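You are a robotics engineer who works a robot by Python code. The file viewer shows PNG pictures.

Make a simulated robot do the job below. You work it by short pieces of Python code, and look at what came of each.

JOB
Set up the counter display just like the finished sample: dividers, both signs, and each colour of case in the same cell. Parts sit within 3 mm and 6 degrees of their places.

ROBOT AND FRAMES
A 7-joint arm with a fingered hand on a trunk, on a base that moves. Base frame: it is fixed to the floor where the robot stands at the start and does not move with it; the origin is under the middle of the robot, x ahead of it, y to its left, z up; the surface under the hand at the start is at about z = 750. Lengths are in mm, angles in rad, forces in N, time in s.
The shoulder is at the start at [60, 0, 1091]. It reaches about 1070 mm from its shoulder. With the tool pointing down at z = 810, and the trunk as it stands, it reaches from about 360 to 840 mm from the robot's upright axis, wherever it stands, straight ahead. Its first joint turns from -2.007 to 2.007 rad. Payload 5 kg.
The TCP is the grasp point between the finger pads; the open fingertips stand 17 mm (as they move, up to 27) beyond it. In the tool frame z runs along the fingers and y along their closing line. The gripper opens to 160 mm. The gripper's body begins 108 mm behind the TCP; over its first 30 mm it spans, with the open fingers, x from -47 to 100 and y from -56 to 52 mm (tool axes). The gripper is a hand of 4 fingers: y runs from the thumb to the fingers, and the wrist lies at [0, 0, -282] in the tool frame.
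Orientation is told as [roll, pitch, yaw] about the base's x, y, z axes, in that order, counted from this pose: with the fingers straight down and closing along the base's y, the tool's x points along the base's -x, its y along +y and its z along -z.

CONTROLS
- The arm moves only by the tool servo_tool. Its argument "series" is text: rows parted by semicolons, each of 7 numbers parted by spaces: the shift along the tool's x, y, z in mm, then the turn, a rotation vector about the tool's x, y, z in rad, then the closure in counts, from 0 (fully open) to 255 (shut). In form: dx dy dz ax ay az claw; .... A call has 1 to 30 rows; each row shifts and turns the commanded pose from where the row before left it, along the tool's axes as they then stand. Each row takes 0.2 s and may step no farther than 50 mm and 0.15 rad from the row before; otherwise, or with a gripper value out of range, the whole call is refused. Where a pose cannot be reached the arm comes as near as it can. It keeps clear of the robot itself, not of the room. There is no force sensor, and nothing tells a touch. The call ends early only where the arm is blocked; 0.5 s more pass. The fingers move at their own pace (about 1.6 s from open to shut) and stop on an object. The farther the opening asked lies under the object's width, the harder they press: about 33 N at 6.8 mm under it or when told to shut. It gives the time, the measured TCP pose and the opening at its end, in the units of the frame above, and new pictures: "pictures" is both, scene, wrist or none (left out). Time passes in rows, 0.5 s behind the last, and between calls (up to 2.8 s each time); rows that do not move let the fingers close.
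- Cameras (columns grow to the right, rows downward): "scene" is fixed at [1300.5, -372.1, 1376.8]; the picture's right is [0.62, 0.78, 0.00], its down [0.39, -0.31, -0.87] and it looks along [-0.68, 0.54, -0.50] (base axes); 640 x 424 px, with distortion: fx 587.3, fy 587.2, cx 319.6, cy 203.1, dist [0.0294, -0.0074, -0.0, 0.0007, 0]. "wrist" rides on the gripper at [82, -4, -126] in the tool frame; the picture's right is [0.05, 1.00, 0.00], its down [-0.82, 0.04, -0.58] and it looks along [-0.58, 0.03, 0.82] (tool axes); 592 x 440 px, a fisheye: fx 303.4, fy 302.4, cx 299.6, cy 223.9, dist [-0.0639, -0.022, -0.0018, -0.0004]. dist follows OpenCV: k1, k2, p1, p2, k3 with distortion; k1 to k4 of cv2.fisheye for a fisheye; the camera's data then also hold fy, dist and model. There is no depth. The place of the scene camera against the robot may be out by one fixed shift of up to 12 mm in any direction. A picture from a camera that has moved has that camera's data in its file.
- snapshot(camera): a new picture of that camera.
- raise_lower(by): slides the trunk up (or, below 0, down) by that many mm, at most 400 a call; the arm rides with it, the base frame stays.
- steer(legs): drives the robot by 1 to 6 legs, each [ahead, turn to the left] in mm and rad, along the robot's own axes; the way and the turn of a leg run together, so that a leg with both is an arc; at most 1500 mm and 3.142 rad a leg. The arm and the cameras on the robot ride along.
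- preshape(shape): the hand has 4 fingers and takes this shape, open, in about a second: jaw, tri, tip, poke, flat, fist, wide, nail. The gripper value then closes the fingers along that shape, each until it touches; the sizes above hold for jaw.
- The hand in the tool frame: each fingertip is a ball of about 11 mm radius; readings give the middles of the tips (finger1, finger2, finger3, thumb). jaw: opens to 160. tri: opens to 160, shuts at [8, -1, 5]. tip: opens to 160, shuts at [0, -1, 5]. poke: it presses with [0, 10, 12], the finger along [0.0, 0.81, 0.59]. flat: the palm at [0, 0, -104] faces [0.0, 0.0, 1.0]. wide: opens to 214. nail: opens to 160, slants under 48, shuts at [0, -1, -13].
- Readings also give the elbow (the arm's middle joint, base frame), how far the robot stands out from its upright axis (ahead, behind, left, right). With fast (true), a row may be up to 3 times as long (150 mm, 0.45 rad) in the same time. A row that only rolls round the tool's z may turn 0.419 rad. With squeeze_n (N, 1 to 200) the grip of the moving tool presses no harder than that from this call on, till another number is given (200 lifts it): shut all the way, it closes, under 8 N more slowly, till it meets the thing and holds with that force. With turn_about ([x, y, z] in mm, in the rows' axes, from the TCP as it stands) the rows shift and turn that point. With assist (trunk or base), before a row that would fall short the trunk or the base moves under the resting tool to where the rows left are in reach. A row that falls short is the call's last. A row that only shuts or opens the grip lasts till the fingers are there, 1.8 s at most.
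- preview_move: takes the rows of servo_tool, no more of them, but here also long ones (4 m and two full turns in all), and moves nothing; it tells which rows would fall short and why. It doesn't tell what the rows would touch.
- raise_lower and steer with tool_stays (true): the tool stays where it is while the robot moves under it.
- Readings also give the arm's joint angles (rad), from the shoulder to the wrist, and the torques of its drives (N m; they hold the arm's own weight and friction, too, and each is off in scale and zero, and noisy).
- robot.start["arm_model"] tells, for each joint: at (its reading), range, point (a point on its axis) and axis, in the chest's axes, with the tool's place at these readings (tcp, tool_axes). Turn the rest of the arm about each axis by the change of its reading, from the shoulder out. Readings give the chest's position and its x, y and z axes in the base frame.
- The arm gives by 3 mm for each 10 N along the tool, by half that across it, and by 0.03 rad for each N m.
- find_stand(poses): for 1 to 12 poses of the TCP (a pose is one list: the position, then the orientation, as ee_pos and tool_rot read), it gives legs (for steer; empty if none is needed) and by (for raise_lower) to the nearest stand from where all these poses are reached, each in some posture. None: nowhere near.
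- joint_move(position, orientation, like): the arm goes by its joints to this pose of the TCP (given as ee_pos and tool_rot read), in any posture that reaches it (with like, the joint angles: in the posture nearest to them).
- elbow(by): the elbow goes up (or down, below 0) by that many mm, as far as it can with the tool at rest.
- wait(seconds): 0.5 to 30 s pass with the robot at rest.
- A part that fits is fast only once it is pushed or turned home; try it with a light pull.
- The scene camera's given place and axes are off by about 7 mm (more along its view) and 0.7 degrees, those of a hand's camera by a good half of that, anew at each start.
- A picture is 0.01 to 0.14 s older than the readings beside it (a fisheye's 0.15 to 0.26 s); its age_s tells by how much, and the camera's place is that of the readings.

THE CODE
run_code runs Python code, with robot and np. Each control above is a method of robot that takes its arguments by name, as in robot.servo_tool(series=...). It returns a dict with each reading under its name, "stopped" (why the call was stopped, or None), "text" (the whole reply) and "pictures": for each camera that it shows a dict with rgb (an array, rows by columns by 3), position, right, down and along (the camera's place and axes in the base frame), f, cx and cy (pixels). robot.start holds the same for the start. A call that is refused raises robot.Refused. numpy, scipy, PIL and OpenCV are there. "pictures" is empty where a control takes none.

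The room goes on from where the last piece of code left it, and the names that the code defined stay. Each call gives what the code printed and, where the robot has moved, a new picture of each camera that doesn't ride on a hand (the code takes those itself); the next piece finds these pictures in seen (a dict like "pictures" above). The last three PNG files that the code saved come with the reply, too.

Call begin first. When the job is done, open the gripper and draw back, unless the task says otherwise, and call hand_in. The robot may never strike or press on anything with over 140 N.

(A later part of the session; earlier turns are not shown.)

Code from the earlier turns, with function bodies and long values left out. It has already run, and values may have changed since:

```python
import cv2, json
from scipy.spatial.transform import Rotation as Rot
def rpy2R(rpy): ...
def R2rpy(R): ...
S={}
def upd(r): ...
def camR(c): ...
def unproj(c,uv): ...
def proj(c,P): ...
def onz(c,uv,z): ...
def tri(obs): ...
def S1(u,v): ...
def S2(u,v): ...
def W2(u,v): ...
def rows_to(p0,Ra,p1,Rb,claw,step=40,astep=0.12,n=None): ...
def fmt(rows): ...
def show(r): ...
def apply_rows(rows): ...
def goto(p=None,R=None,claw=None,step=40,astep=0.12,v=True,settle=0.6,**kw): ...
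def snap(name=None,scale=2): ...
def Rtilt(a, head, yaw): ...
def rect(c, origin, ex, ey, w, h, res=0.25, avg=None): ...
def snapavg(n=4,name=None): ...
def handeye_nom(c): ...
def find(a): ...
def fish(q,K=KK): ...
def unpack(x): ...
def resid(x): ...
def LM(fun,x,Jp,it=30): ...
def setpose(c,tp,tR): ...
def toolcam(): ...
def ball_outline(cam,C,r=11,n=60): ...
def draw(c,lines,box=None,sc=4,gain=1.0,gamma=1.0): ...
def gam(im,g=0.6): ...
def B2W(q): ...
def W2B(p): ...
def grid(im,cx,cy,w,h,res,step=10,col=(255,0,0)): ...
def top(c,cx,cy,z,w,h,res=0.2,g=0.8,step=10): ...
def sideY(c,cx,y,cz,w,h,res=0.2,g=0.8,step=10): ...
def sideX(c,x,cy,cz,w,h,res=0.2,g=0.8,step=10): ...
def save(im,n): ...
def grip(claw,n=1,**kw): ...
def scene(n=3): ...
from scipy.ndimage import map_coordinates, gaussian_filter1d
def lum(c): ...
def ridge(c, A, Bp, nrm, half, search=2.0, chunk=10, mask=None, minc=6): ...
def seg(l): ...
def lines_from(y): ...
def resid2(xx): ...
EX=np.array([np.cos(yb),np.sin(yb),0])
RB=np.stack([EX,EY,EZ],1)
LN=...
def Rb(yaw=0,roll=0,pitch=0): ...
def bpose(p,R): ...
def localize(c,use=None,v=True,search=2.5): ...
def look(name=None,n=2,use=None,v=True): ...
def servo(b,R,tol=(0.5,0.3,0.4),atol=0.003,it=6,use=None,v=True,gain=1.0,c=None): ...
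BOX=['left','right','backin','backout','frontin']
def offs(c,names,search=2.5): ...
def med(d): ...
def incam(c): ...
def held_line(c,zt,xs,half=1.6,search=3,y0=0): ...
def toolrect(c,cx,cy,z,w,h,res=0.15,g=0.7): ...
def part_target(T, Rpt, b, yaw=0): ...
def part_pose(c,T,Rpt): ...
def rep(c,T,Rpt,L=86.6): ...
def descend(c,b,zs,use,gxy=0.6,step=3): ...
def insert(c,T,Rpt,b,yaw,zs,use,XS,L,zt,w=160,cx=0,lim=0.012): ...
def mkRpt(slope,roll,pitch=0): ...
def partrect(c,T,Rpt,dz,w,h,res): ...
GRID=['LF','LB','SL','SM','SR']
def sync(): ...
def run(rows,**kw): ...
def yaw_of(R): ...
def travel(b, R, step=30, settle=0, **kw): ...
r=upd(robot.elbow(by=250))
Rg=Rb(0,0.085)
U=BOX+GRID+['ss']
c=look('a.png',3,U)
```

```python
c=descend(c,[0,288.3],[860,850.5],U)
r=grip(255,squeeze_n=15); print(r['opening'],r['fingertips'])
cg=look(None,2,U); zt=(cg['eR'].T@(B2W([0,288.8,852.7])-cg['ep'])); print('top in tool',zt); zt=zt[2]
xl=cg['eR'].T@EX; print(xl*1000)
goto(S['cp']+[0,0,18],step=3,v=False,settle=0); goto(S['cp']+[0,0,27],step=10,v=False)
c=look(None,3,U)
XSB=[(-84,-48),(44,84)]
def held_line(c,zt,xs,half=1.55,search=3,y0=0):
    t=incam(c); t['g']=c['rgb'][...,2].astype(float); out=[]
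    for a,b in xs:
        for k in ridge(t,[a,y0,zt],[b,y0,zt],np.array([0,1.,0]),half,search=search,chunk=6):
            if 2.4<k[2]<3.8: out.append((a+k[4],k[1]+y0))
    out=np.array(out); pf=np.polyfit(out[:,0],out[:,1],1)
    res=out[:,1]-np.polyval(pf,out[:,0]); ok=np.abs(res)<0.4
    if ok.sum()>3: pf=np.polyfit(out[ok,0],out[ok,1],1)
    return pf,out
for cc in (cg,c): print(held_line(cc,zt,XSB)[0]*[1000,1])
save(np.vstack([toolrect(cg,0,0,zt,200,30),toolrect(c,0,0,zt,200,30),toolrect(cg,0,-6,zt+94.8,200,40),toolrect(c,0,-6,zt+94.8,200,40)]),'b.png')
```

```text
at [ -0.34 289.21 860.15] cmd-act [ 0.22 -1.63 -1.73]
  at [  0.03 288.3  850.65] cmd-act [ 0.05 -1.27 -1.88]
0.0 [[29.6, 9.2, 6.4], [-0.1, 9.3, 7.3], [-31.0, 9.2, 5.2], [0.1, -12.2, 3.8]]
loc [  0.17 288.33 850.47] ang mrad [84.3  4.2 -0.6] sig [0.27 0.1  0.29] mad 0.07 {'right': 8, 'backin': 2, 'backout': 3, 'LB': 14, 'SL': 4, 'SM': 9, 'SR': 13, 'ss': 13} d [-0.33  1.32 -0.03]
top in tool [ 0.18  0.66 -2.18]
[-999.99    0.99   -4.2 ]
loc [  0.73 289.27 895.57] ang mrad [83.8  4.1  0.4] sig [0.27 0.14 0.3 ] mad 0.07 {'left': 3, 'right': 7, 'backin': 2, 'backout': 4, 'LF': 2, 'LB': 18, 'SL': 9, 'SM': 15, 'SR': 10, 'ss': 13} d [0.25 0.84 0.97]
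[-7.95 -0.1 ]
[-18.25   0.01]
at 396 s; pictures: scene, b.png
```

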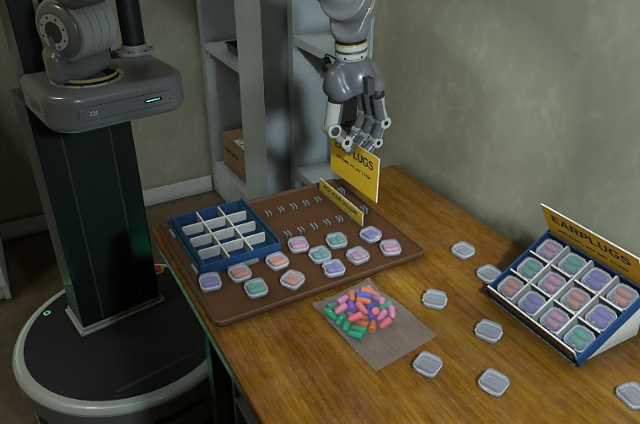

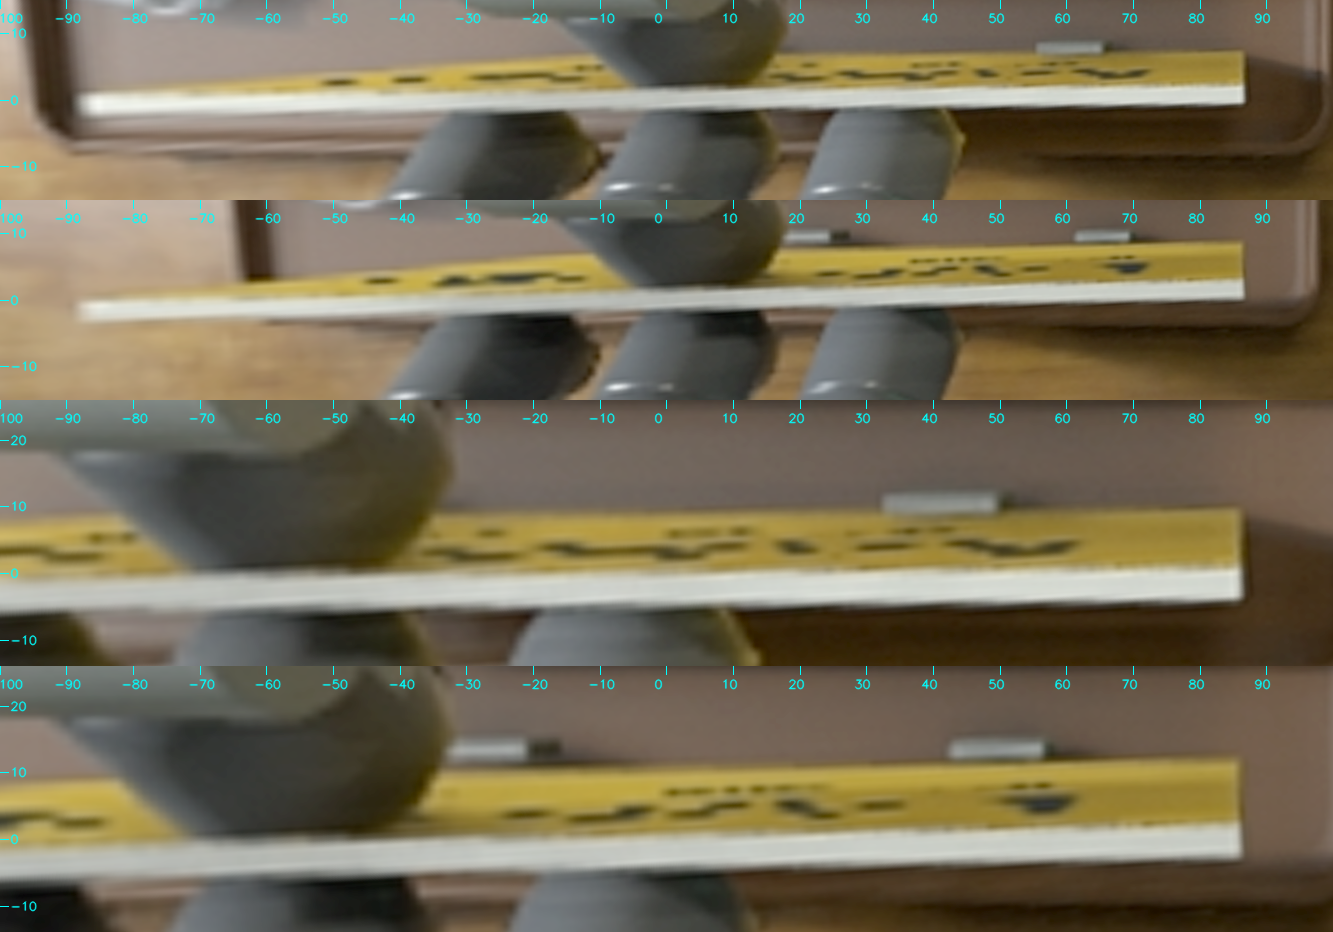

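```python
del LN['bs']
def bottom_edge(c,zb,y0,xs,span=4):
    t=incam(c); im=c['rgb'].astype(np.float32); ye=(im[...,0]+im[...,1])/2-im[...,2]; g=im@np.float32([.3,.5,.2]); out=[]
    for a in xs:
        o=np.arange(y0-span,y0+span,0.1); s=np.linspace(a-4,a+4,12)
        P=np.stack(np.broadcast_arrays(s[:,None],o[None,:],np.full((1,1),zb)),-1)
        uv=proj(t,P.reshape(-1,3)).reshape(12,-1,2).astype(np.float32)
        pr=cv2.remap(g+0.5*ye,uv[...,0],uv[...,1],cv2.INTER_CUBIC).mean(0); d=gaussian_filter1d(pr,3,order=1)
        j=np.argmax(d[5:-5])+5; out.append((a,o[j],d[j]))
    return np.array(out)
def sign_seat(c,zt,H,xc,pitch,y0,xs=np.arange(-15,84,8),v=True):
    pf=held_line(c,zt,XSB)[0]; be=bottom_edge(c,zt+H,y0,xs); rr=-(be[:,1]+1.5-np.polyval(pf,be[:,0]))/H
    if v: print('top',pf*[1000,1],'roll',np.median(rr).round(4),'spread',(np.std(rr)*H).round(2))
    return [xc,np.polyval(pf,xc),zt],mkRpt(pf[0],np.arcsin(np.median(rr)),pitch)
HB=94.9
def rep2(c,T,Rpt,H,L=86.5):
    p,R=part_pose(c,T,Rpt); bt=p+H*R[:,2]; print('top',p,'bottom',bt+L*R[:,0],bt-L*R[:,0])
T,Rpt=sign_seat(c,zt,HB,0.1,0.0042,-11)
goto(S['cp']+[0,0,10],v=False,settle=0)
b,R=part_target(T,Rpt,[0,71.1,808+HB]); travel(b,R,step=15)
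b,R=part_target(T,Rpt,[0,71.1,793+HB]); travel(b,R,step=8,settle=0.8)
U=BOX+GRID+['ss']
c=look('a.png',3,U); T,Rpt=sign_seat(c,zt,HB,0.1,0.0042,-11); rep2(c,T,Rpt,HB)
save(np.vstack([partrect(c,T,Rpt,0,200,30,0.15),partrect(c,T,Rpt,HB,200,40,0.15)]),'b.png')
```

```text
top [-18.25   0.01] roll 0.0918 spread 0.2
loc [ -0.53  71.29 887.57] ang mrad [ 93.2   5.9 -16.2] sig [0.13 0.12 0.11] mad 0.13 {'left': 15, 'backin': 13, 'backout': 2, 'frontin': 17, 'LF': 20, 'LB': 16, 'SL': 14, 'SM': 15, 'SR': 10, 'ss': 16} d [ 0.28 -0.41  0.47]
top [-19.62   0.09] roll 0.097 spread 0.18
top [ -0.62  71.18 889.75] bottom [-87.26  70.55 794.98] [ 85.74  71.06 794.73]
at 401 s; pictures: scene, a.png, b.png
```

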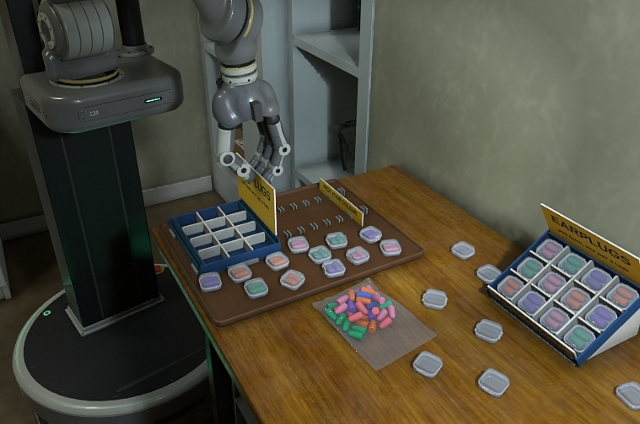

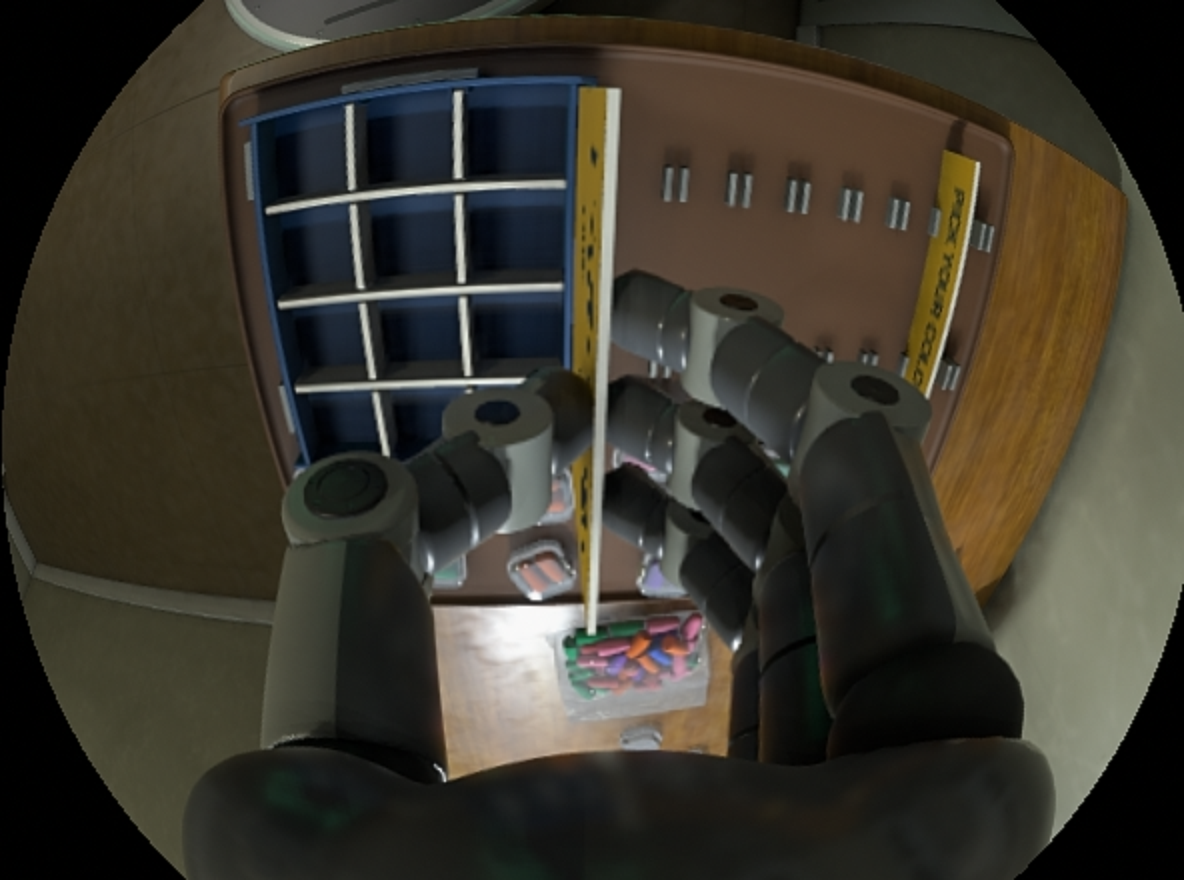

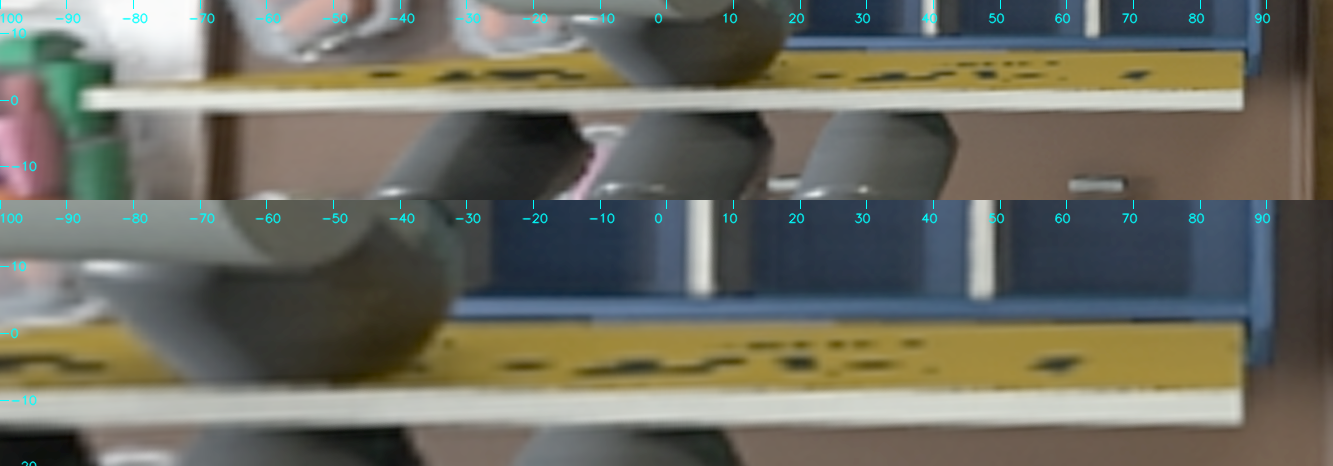

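```python
def sign_align(c,T,Rpt,H,y,zb,use,it=5,seat=None):
    for k in range(it+1):
        p,R=part_pose(c,T,Rpt); bt=p+H*R[:,2]; e=np.array([0,y,zb])-bt; yaw=np.arctan2(-R[1,0],-R[0,0]); roll=R[1,2]; pit=R[2,0]
        print('  bottom err',e,'yaw',round(yaw*1000,1),'roll',round(roll*1000,1),'pitch',round(pit*1000,1))
        if (abs(e[0])<0.8 and abs(e[1])+abs(yaw)*86<0.55 and abs(e[2])<1.2 and abs(roll)<0.008) or k==it: break
        rv=np.array([-roll,-pit,-yaw])*0.5; dR=Rot.from_rotvec(RB@rv).as_matrix(); piv=B2W(bt)+(S['cp']-c['ep'])
        goto(piv+dR@(S['cp']-piv)+RB@(e*[0.6,0.6,0.9]),dR@S['cR'],step=3,v=False,settle=0.8)
        c=look(None,2,use,v=False)
        if seat: T,Rpt=seat(c)
    return c,T,Rpt
c,T,Rpt=sign_align(c,T,Rpt,HB,71.1,788,U,seat=lambda c:sign_seat(c,zt,HB,0.1,0.006,-11,v=False)); rep2(c,T,Rpt,HB)
def sign_down(c,T,Rpt,H,y,zs,use):
    ims=[]
    for z in zs:
        p,R=part_pose(c,T,Rpt); e=np.array([0,y,z])-(p+H*R[:,2]); e[:2]*=0.5
        goto(S['cp']+RB@e,step=2,v=False); c=look(None,2,use,v=False); rep2(c,T,Rpt,H)
        print('   held',held_line(c,zt,XSB)[0]*[1000,1],'cmd-act',RB.T@(S['cp']-c['ep'])); ims.append(partrect(c,T,Rpt,0,200,24,0.15))
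        p,R=part_pose(c,T,Rpt)
        if (p+H*R[:,2])[2]-z>1.8: print('halt'); break
    save(np.vstack(ims),'b.png'); return c
c=sign_down(c,T,Rpt,HB,71.1,[784.5,781.5,778,773],U)
```

```text
bottom err [ 0.76  0.29 -6.85] yaw 3.0 roll -3.9 pitch 1.4
  bottom err [-0.38 -1.06 -0.52] yaw -2.2 roll -1.4 pitch -3.4
  bottom err [-0.88  0.1  -0.28] yaw -3.5 roll 0.2 pitch 0.1
  bottom err [ 0.01 -0.37  0.9 ] yaw -2.6 roll 0.1 pitch -2.6
  bottom err [ 0.47  0.19 -0.06] yaw -2.5 roll 0.0 pitch -2.4
top [ -0.7   70.91 882.96] bottom [-86.97  71.13 787.85] [ 86.02  70.69 788.26]
top [ -0.49  71.18 879.6 ] bottom [-86.73  71.37 784.47] [ 86.27  70.97 784.93]
   held [-27.05   0.05] cmd-act [ 0.63 -0.78 -1.32]
top [ -0.37  71.32 876.73] bottom [-86.7   71.52 781.68] [ 86.3   71.09 781.99]
   held [-26.9    0.04] cmd-act [ 0.62 -0.96 -1.65]
top [ -0.18  71.51 872.61] bottom [-86.53  71.73 777.57] [ 86.47  71.29 777.84]
   held [-25.46   0.06] cmd-act [ 0.53 -1.24 -1.36]
top [  0.03  71.83 868.73] bottom [-86.17  72.06 773.55] [ 86.83  71.52 774.1 ]
   held [-24.23   0.08] cmd-act [ 0.34 -1.77 -2.19]
at 412 s; pictures: scene, b.png
```

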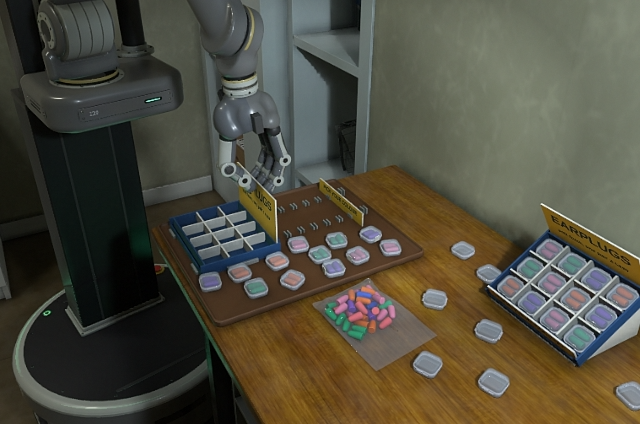

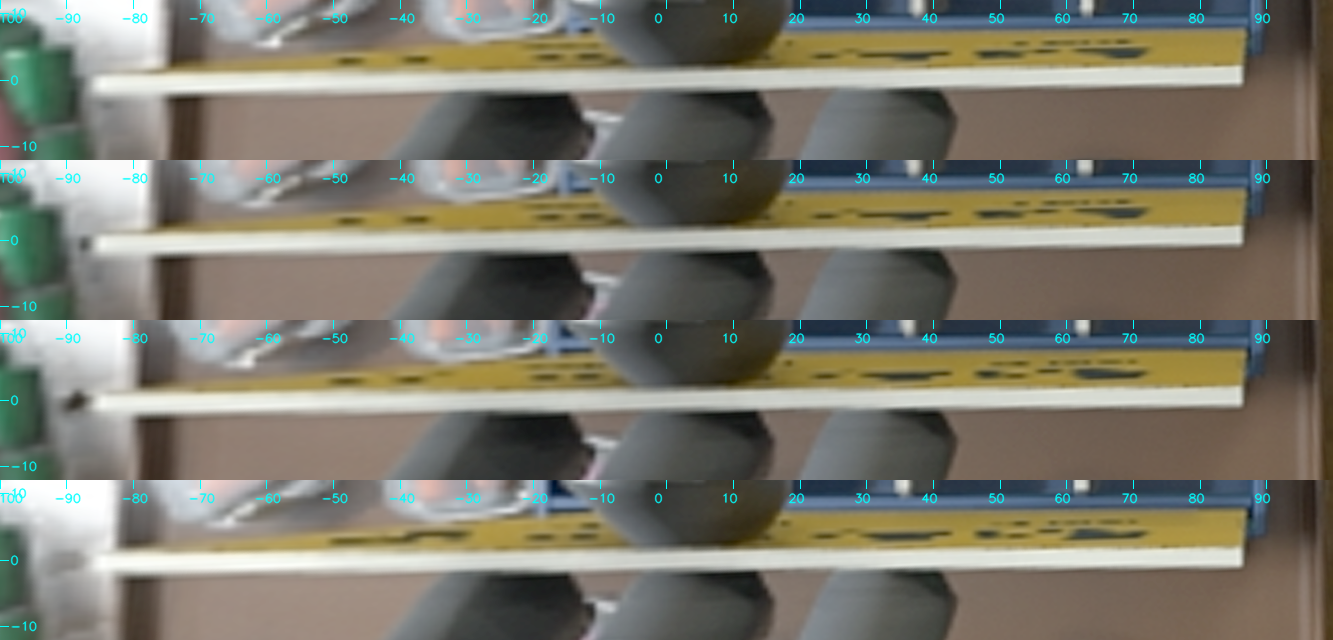

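```python
c=sign_down(c,T,Rpt,HB,70.9,[768,763.5,760.6],U)
```

```text
top [ -0.38  71.46 862.86] bottom [-86.57  71.7  767.68] [ 86.42  71.13 768.24]
   held [-24.52   0.08] cmd-act [ 0.59 -1.85 -2.15]
top [ -0.28  70.52 857.49] bottom [-86.63  70.77 762.46] [ 86.37  70.38 762.73]
   held [-23.73   0.07] cmd-act [ 0.52 -1.16 -1.24]
top [ -0.2   71.17 855.11] bottom [-86.58  71.25 760.1 ] [ 86.42  71.08 760.32]
   held [-13.18   0.09] cmd-act [ 0.51 -1.65 -0.86]
at 416 s; pictures: scene, b.png
```

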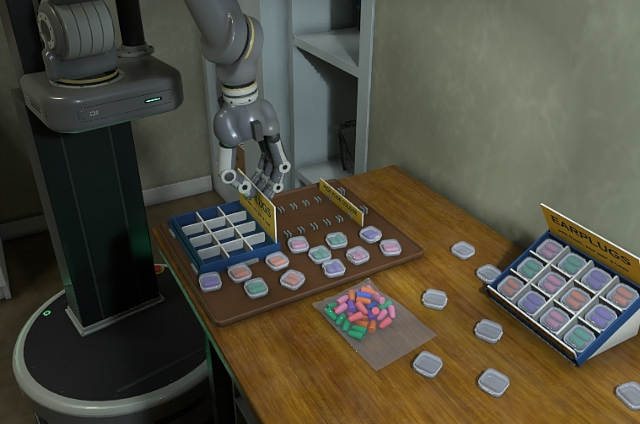

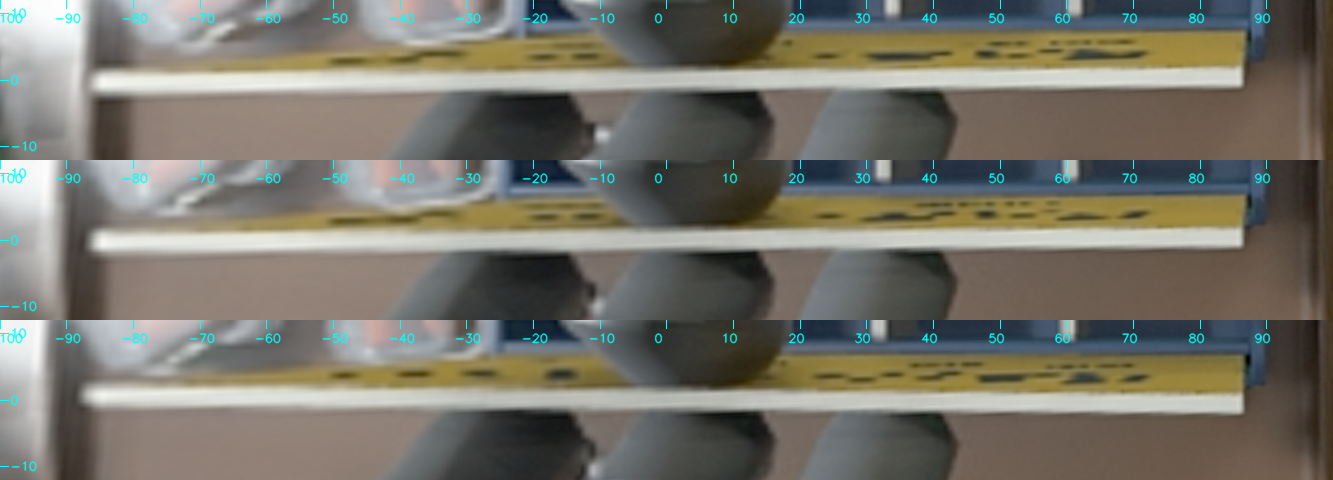

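```python
r=grip(243); print(r['opening']); upd(robot.wait(seconds=1.5))
LN['BS']=('x',71.1,855.7,-83,83,1.55)
c=look(None,2,U); print(med(offs(c,['BS'],5)))
grip(215)
goto(S['cp']+[0,0,30],step=6,v=False)
c=look('a.png',3,U); print(offs(c,['BS'],8))
save(top(c,0,71,855.7,200,40,0.15),'b.png')
```

```text
6.6
loc [ -0.14  71.23 852.93] ang mrad [ 98.1   4.6 -20.3] sig [0.09 0.1  0.1 ] mad 0.11 {'left': 16, 'backin': 9, 'backout': 3, 'frontin': 12, 'LF': 17, 'LB': 13, 'SL': 15, 'SM': 15, 'SR': 8, 'ss': 19} d [-0.71 -0.08 -0.27]
{'BS': 0.4}
loc [  0.08  70.85 883.29] ang mrad [ 96.8   7.  -20.2] sig [0.12 0.12 0.11] mad 0.09 {'left': 15, 'right': 3, 'backin': 12, 'backout': 3, 'frontin': 14, 'LF': 18, 'LB': 15, 'SL': 15, 'SM': 15, 'SR': 9, 'ss': 15} d [-0.3  -0.34 -0.01]
{'BS': [(-78, 1.1), (-70, 1.1), (-62, 0.9), (-53, 1.0), (-37, 0.8), (-12, 0.6), (-4, 0.6), (4, 0.7), (12, 0.5), (20, 0.3), (29, 0.5), (37, 0.6), (53, 0.1), (62, 0.3), (70, 0.3)]}
at 423 s; pictures: scene, a.png, b.png
```

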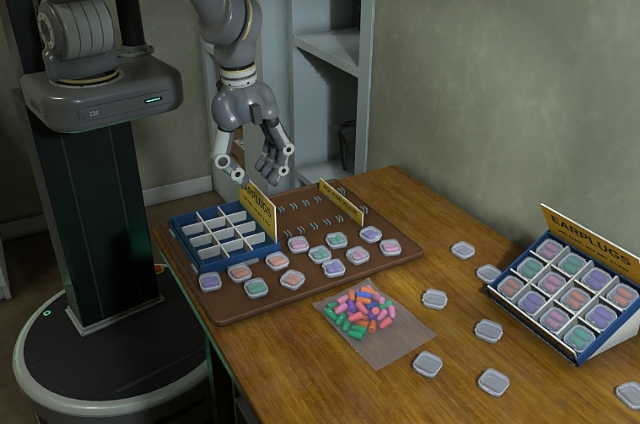

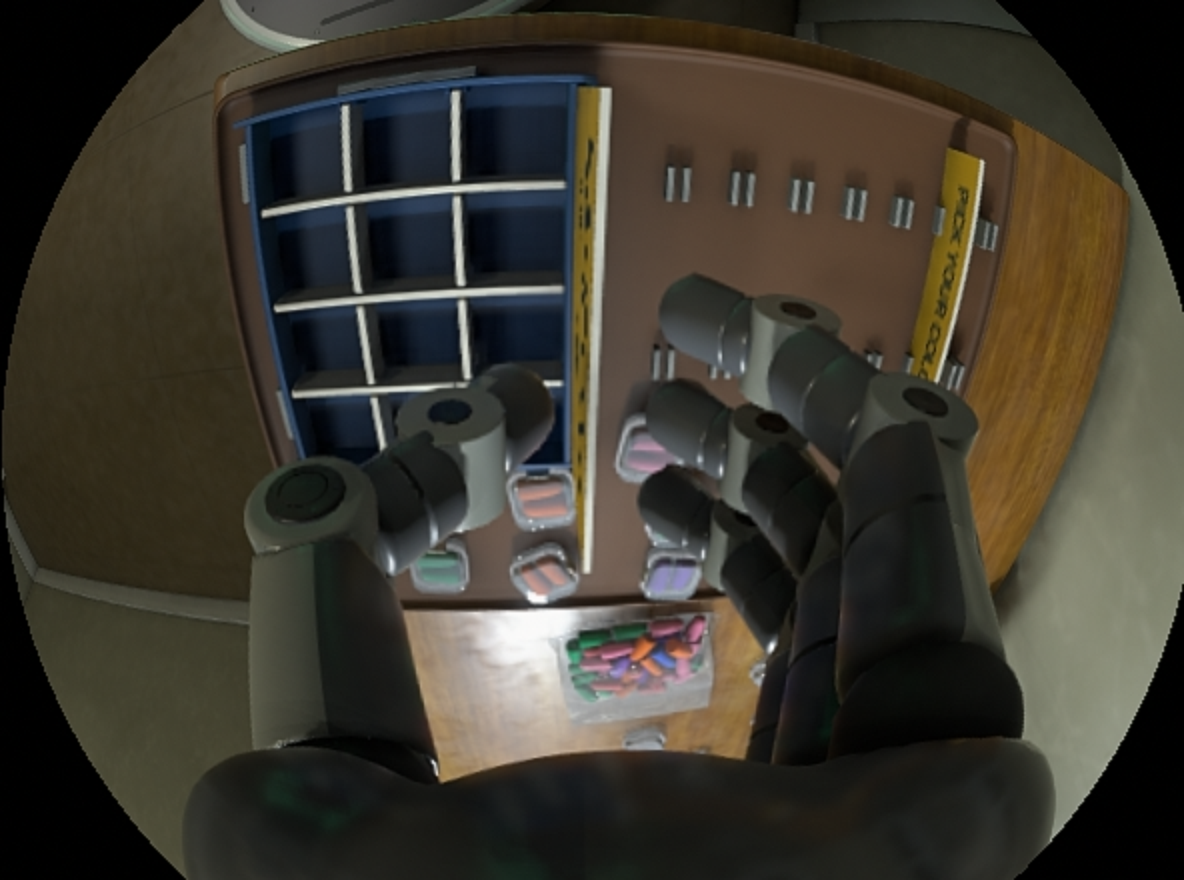

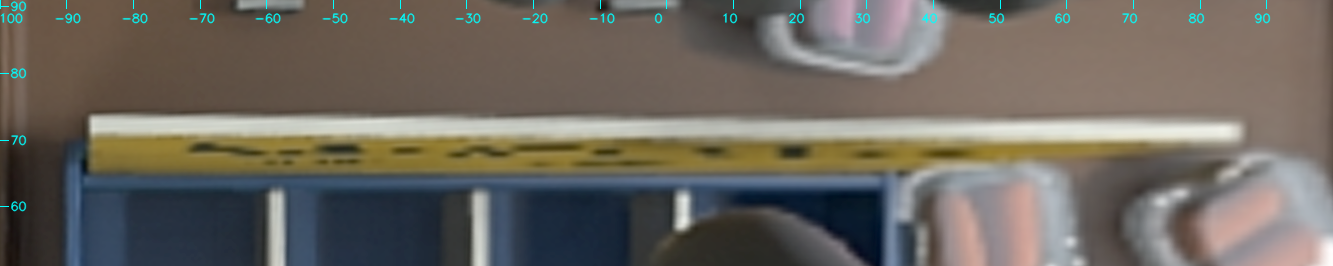

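```python
LN['BS']=('x',71.65,855.7,-83,83,1.55)
goto(S['cp']+[0,0,25],v=False,settle=0); grip(238)
RptG=mkRpt(0,0.085)
b,Rg=part_target([0,0,4.0],RptG,[22.5,259.4,900],-np.pi)
travel([22.5,200,915],Rg); travel(b,Rg)
b,Rg=part_target([0,0,4.0],RptG,[22.5,259.4,808],-np.pi); travel(b,Rg,step=15,settle=0.6); print(b)
U=BOX+GRID+['BS']
c=look('a.png',3,U+['ss']); print(offs(c,['ss'],4))
save(top(c,0,259.4,787.5,200,40,0.15),'b.png')
```

```text
[ 22.5  259.74 811.99]
loc [ 22.88 262.06 813.5 ] ang mrad [  -80.2     0.8 -3138.9] sig [0.22 0.08 0.2 ] mad 0.11 {'right': 9, 'backin': 7, 'backout': 6, 'BS': 17, 'ss': 15} d [-0.47  0.15 -0.5 ]
{'ss': [(-78, 0.1), (-70, -0.1), (-62, 0.1), (-45, -0.2), (-37, 0.1), (-29, -0.2), (-20, -0.0), (-12, 2.6), (-4, 2.7), (4, 0.0), (20, 2.9), (29, 0.2), (37, 0.1), (45, -0.1), (53, -0.1), (62, 0.0), (70, -0.0), (78, -0.0)]}
at 435 s; pictures: scene, a.png, b.png
```

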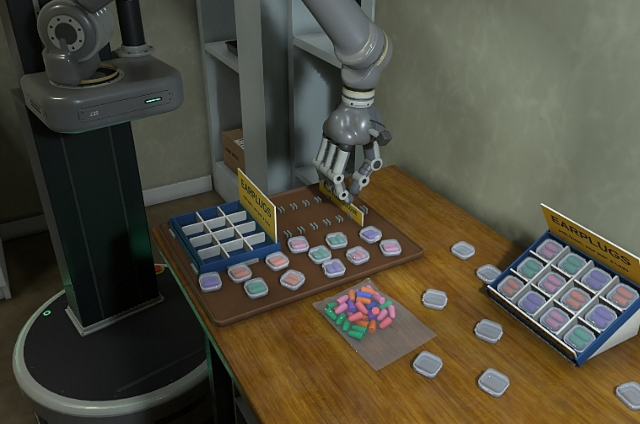

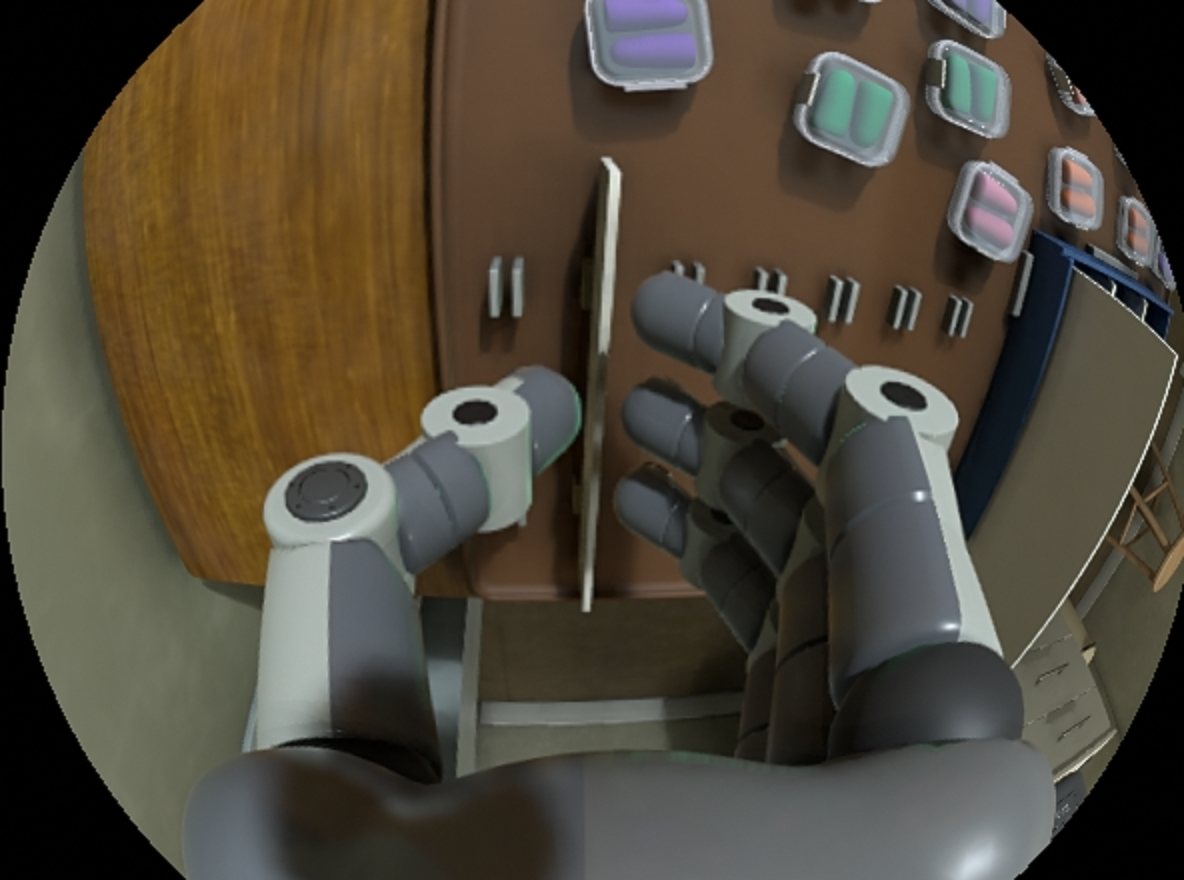

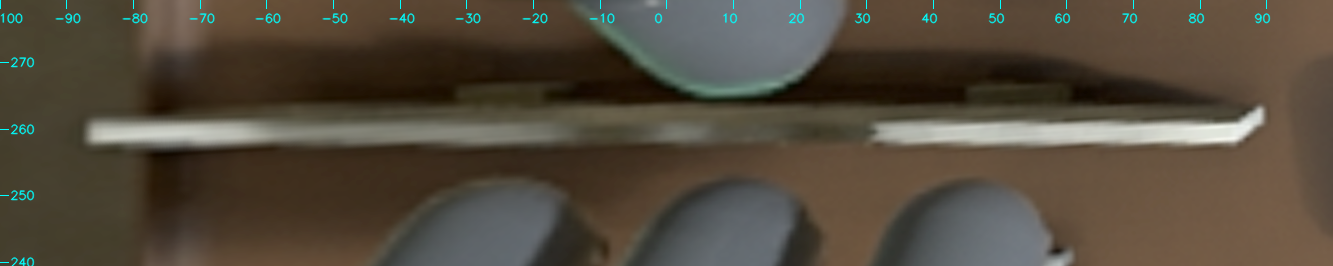

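```python
U=BOX+GRID+['BS','ss']
c=descend(c,[22.5,259.9],[800,793,791],U,gxy=0.8)
r=grip(255,squeeze_n=12); print(r['opening'],r['fingertips'])
cg=look(None,2,U); tt=(cg['eR'].T@(B2W([-0.3,259.44,787.46])-cg['ep'])); print('top in tool',tt); zt=tt[2]
xl=cg['eR'].T@EX; print(xl*1000)
del LN['ss']; U=BOX+GRID+['BS']
goto(S['cp']+[0,0,12],step=3,v=False,settle=0); goto(S['cp']+[0,0,27],step=10,v=False)
c=look(None,3,U)
XSB=[(-106,-50),(42,61)]
for cc in (cg,c): print(held_line(cc,zt,XSB)[0]*[1000,1])
save(np.vstack([toolrect(cg,-20,0,zt,200,30),toolrect(c,-20,0,zt,200,30),toolrect(cg,-20,0,zt+29.8,200,30),toolrect(c,-20,0,zt+29.8,200,30)]),'b.png')
```

```text
at [ 22.19 261.6  799.32] cmd-act [ 0.   -3.58 -0.83]
  at [ 23.23 259.79 793.71] cmd-act [-0.79 -3.13 -1.55]
  at [ 21.44 259.54 790.5 ] cmd-act [ 0.41 -2.79 -1.04]
0.9 [[30.3, 10.2, 6.4], [0.2, 10.4, 6.6], [-30.5, 9.6, 6.3], [1.0, -11.9, 3.8]]
loc [ 21.51 259.98 790.69] ang mrad [  -80.2     0.7 -3139.1] sig [0.22 0.08 0.26] mad 0.15 {'right': 5, 'backin': 7, 'backout': 7, 'ss': 15} d [0.26 0.84 0.49]
top in tool [-21.81   0.22   3.27]
[1000.      2.56   -0.69]
loc [ 20.45 258.31 829.26] ang mrad [  -80.1     0.3 -3138.5] sig [0.26 0.43 0.29] mad 0.13 {'right': 8, 'backin': 7, 'backout': 7, 'BS': 20} d [-0.27 -0.44 -0.74]
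[1.43 0.28]
[1.65 0.3 ]
at 444 s; pictures: scene, b.png
```

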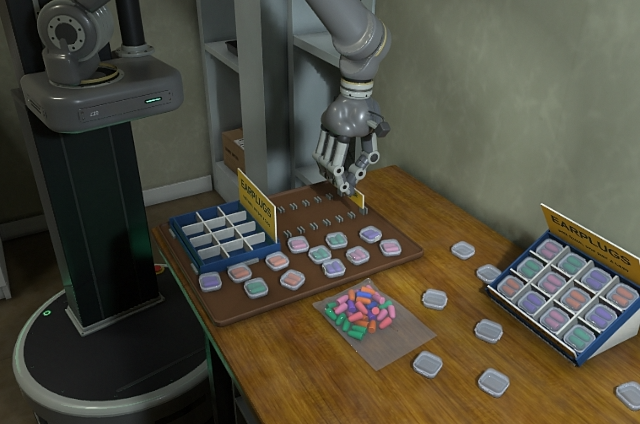

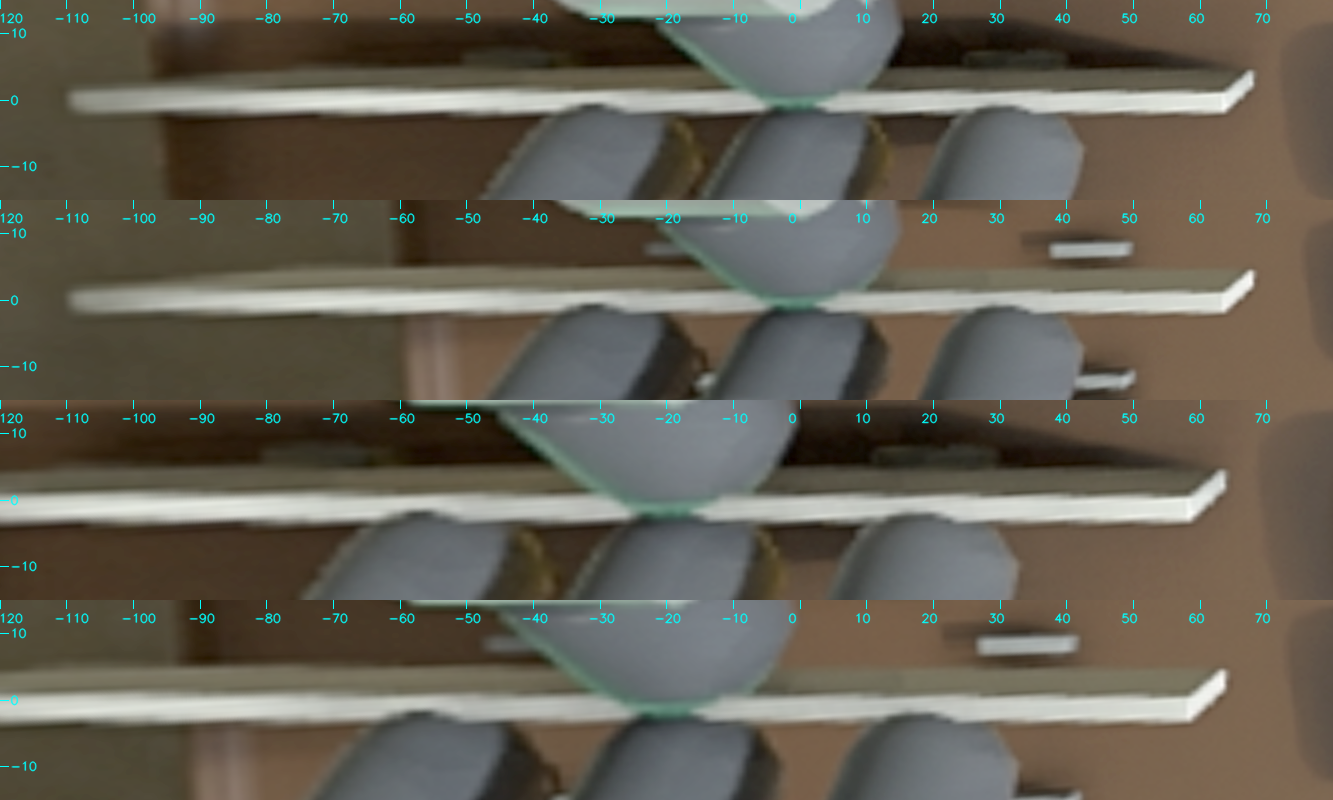

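```python
HS=29.9; T=[-22.7,0.27,zt]; Rpt=mkRpt(0.0016,0.118,-0.0007)
b,R=part_target(T,Rpt,[0,250,915],-np.pi); travel(b,R,step=20)
b,R=part_target(T,Rpt,[0,-71.1,915],-np.pi); travel(b,R,step=20)
b,R=part_target(T,Rpt,[0,-71.1,830],-np.pi); travel(b,R,step=15)
b,R=part_target(T,Rpt,[0,-71.1,818],-np.pi); travel(b,R,step=6,settle=0.8)
c=look('a.png',3,U); print(held_line(c,zt,XSB)[0]*[1000,1]); rep2(c,T,Rpt,HS)
save(np.vstack([partrect(c,T,Rpt,0,200,30,0.15),partrect(c,T,Rpt,HS,200,40,0.15)]),'b.png')
```

```text
loc [ 23.78 -69.9  823.13] ang mrad [ -114.9     3.  -3137.4] sig [0.09 0.07 0.13] mad 0.13 {'right': 12, 'backin': 4, 'frontin': 11, 'LF': 11, 'LB': 12, 'SM': 11, 'SR': 15, 'BS': 18} d [0.19 0.84 0.33]
[4.1  0.39]
top [  1.07 -70.63 819.99] bottom [ 87.49 -70.31 789.86] [-85.51 -70.77 790.32]
at 452 s; pictures: scene, a.png, b.png
```

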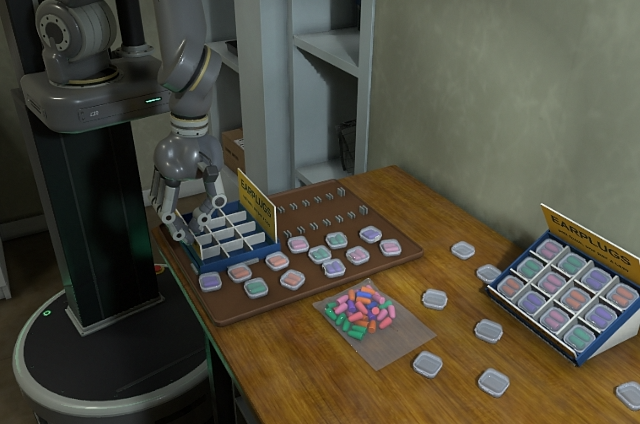

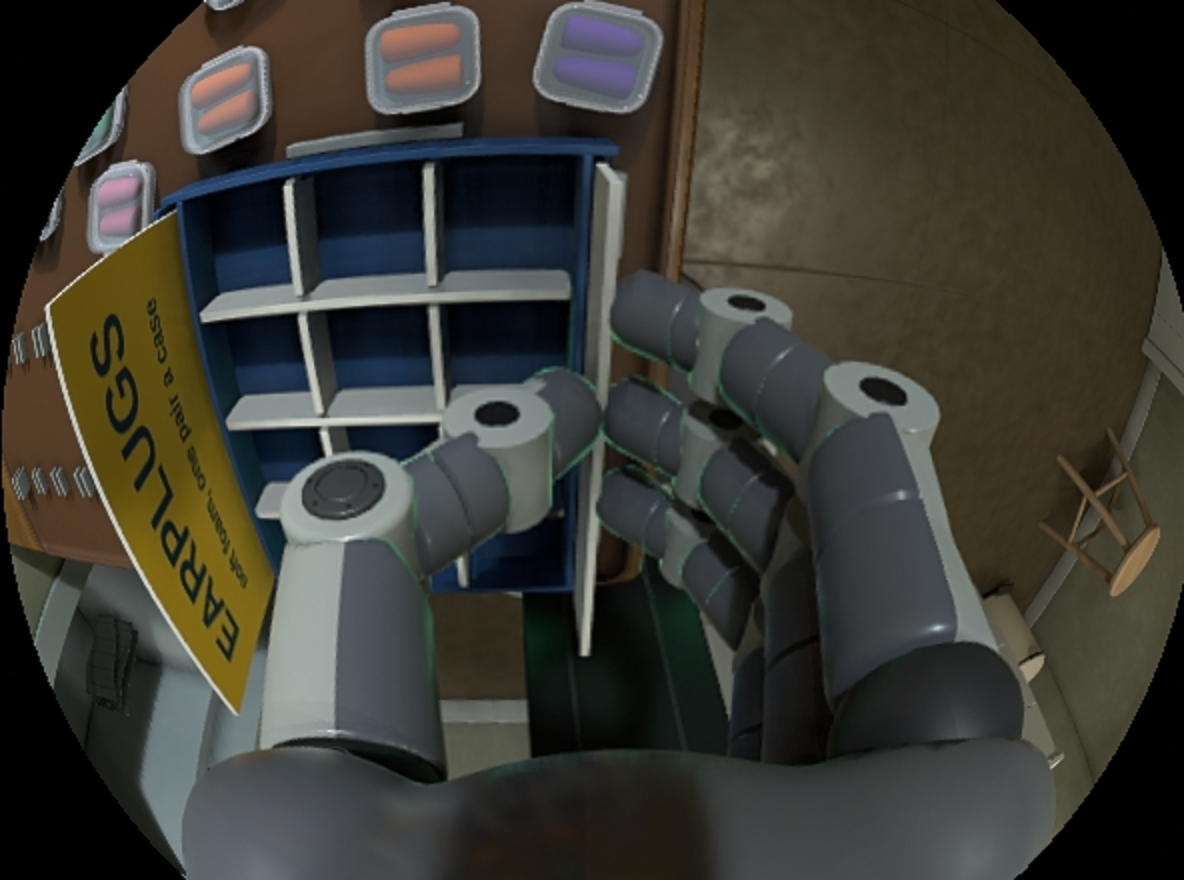

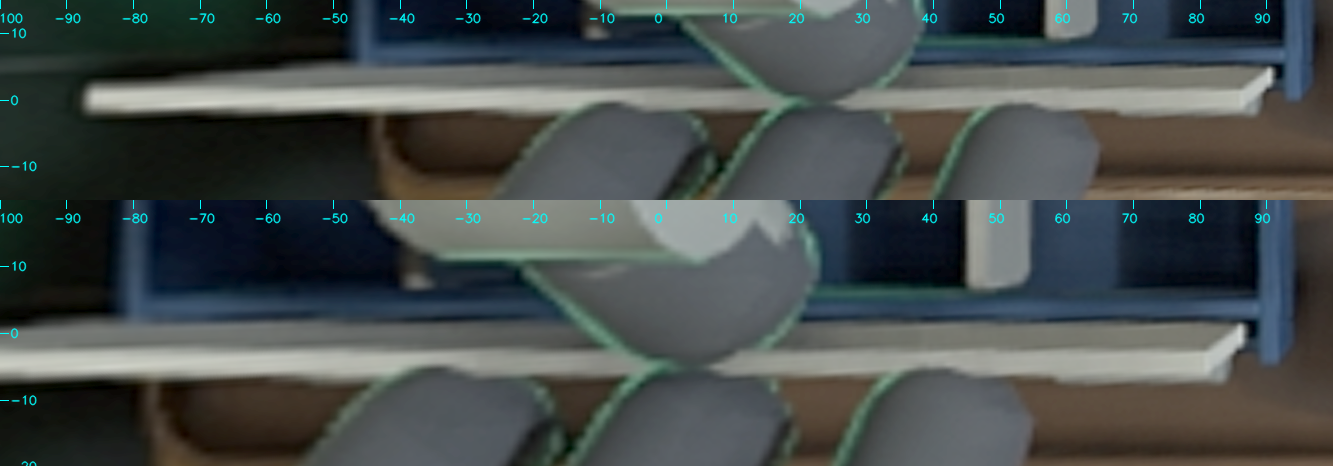

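```python
def sign_align(c,T,Rpt,H,y,zb,use,it=5):
    for k in range(it+1):
        p,R=part_pose(c,T,Rpt); bt=p+H*R[:,2]; e=np.array([0,y,zb])-bt; a=R[:,0]*np.sign(R[0,0]); yaw=a[1]; roll=R[1,2]; pit=-a[2]
        print('  bottom err',e,'yaw',round(yaw*1000,1),'roll',round(roll*1000,1),'pitch',round(pit*1000,1))
        if (abs(e[0])<0.8 and abs(e[1])+abs(yaw)*86<0.55 and abs(e[2])<1.2 and abs(roll)<0.01) or k==it: break
        rv=np.array([-roll,-pit,-yaw])*0.5; dR=Rot.from_rotvec(RB@rv).as_matrix(); piv=B2W(bt)+(S['cp']-c['ep'])
        goto(piv+dR@(S['cp']-piv)+RB@(e*[0.6,0.6,0.9]),dR@S['cR'],step=3,v=False,settle=0.8)
        c=look(None,2,use,v=False)
    return c
T=[-22.7,0.3,zt]; Rpt=mkRpt(0.0035,0.118,-0.0007)
c=sign_align(c,T,Rpt,HS,-71.2,783,U); rep2(c,T,Rpt,HS)
c=sign_down(c,T,Rpt,HS,-71.2,[778,772],U)
c=sign_align(c,T,Rpt,HS,-71.1,771,U,it=3)
c=sign_down(c,T,Rpt,HS,-71.1,[767,763.5,761.2],U)
```

```text
bottom err [-1.   -0.63 -7.09] yaw 0.8 roll 3.1 pitch 2.4
  bottom err [ 0.17 -0.88  0.3 ] yaw 0.4 roll 3.2 pitch 2.4
  bottom err [ 0.16 -0.88  0.28] yaw 0.4 roll 3.2 pitch 2.4
  bottom err [0.39 0.07 0.8 ] yaw -1.6 roll 2.1 pitch -7.4
top [ -0.61 -71.33 812.1 ] bottom [ 86.11 -71.41 782.85] [-86.89 -71.13 781.56]
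top [  0.33 -71.6  808.68] bottom [ 87.04 -71.66 779.41] [-85.95 -71.4  778.15]
   held [1.16 0.08] cmd-act [-0.62 -0.79 -0.82]
top [ -0.03 -71.64 801.55] bottom [ 86.69 -71.74 772.27] [-86.31 -71.43 771.03]
   held [1.35 0.09] cmd-act [-0.55 -0.58 -0.47]
  bottom err [-0.19  0.49 -0.65] yaw -1.8 roll 1.8 pitch -7.1
  bottom err [-0.19  0.52 -0.71] yaw -1.7 roll 1.8 pitch -7.1
  bottom err [ 0.05 -0.2   0.61] yaw -1.1 roll -2.4 pitch 8.0
top [  0.19 -70.71 797.36] bottom [ 86.46 -70.95 766.78] [-86.54 -70.58 768.14]
   held [1.98 0.08] cmd-act [-0.78 -0.92 -0.72]
top [  0.14 -71.15 793.48] bottom [ 86.4  -71.24 762.9 ] [-86.59 -71.17 764.27]
   held [7.29 0.31] cmd-act [-0.7  -0.68 -0.8 ]
top [  0.06 -71.04 790.93] bottom [ 86.33 -71.27 760.35] [-86.67 -70.94 761.71]
   held [-3.32  0.31] cmd-act [-0.58 -0.7  -0.63]
at 466 s; pictures: scene, b.png
```

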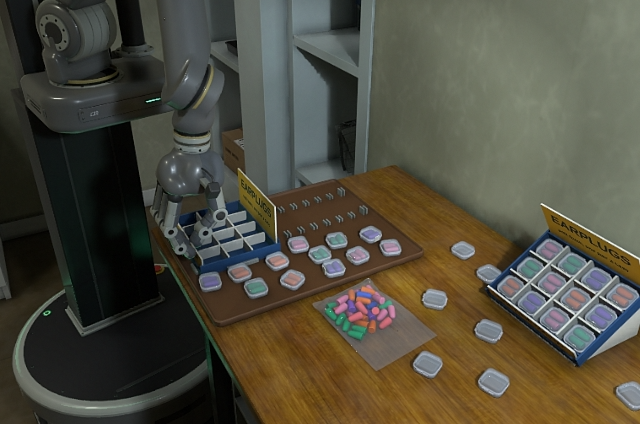

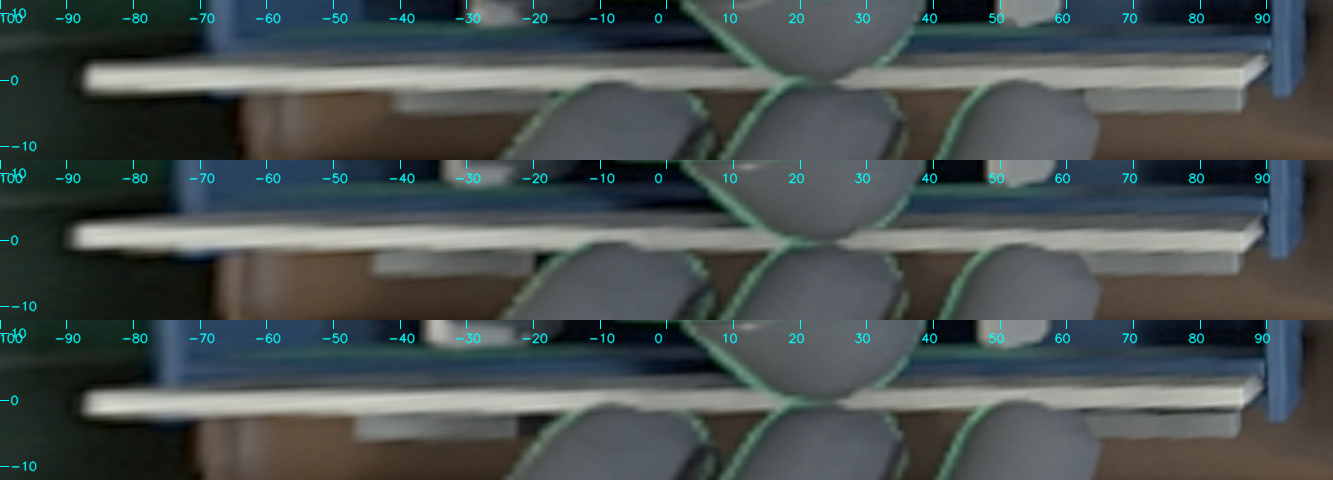

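```python
r=grip(243); upd(robot.wait(seconds=1.0))
goto(S['cp']+[0,0,25],step=5,v=False,settle=0); grip(150)
LN['FS']=('x',-71.1,790.45,-83,83,1.55)
travel([0,-75,835],Rb(-np.pi),settle=0.6); c1=look('a.png',3,U); print(offs(c1,['FS','BS'],6))
travel([0,-130,835],Rb(-np.pi),settle=0.6); c2=look(None,3,U); print(offs(c2,['FS','BS'],6))
save(np.vstack([top(c1,0,-71,790.5,200,30,0.15),sideY(c2,0,-72.6,775,200,50,0.15)]),'b.png')
```

```text
loc [  0.31 -75.05 836.47] ang mrad [    0.4    -3.  -3137.8] sig [0.09 0.09 0.14] mad 0.14 {'right': 15, 'backin': 4, 'frontin': 9, 'LF': 16, 'LB': 14, 'SL': 8, 'SM': 15, 'SR': 14, 'BS': 15} d [ 0.03 -0.59  1.17]
{'FS': [(-78, -0.7), (-70, -0.7), (-62, -0.7), (-53, -0.5), (-45, -0.7), (-37, -0.8), (-29, -0.5), (-20, -0.3), (-12, -0.6), (-4, -0.4), (4, -0.4), (12, -0.5), (20, -0.3), (29, -0.3), (37, -0.3), (45, -0.2), (53, -0.3), (62, -0.1), (70, -0.1), (78, -0.0)], 'BS': [(-70, 0.2), (-62, 0.2), (-53, 0.2), (-45, 0.1), (-37, 0.1), (-29, 0.1), (-20, 0.0), (-12, -0.1), (4, -0.2), (12, -0.2), (20, -0.2), (29, -0.3), (37, -0.3), (45, -0.4), (53, -0.4)]}
loc [  -0.17 -129.49  835.98] ang mrad [    0.2    -1.5 -3137.8] sig [0.13 0.13 0.2 ] mad 0.1 {'right': 14, 'backin': 3, 'frontin': 9, 'LF': 15, 'LB': 19, 'SL': 9, 'SM': 15, 'SR': 14, 'BS': 13} d [ 0.55 -0.48  0.58]
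{'FS': [(-78, -0.5), (-70, -0.5), (-12, 5.1), (-4, 0.1), (4, -0.0), (12, -0.2), (20, 0.0), (29, 0.0), (37, 0.1), (45, 0.1), (53, 0.1), (62, 0.2), (70, 0.2), (78, 0.2)], 'BS': [(-78, 0.4), (-70, 0.2), (-62, 0.2), (-53, 0.2), (-45, -0.0), (-37, 0.1), (-29, -0.1), (-20, -0.2), (-12, -0.2), (-4, -0.4), (4, -0.4), (12, -0.2)]}
at 475 s; pictures: scene, a.png, b.png
```

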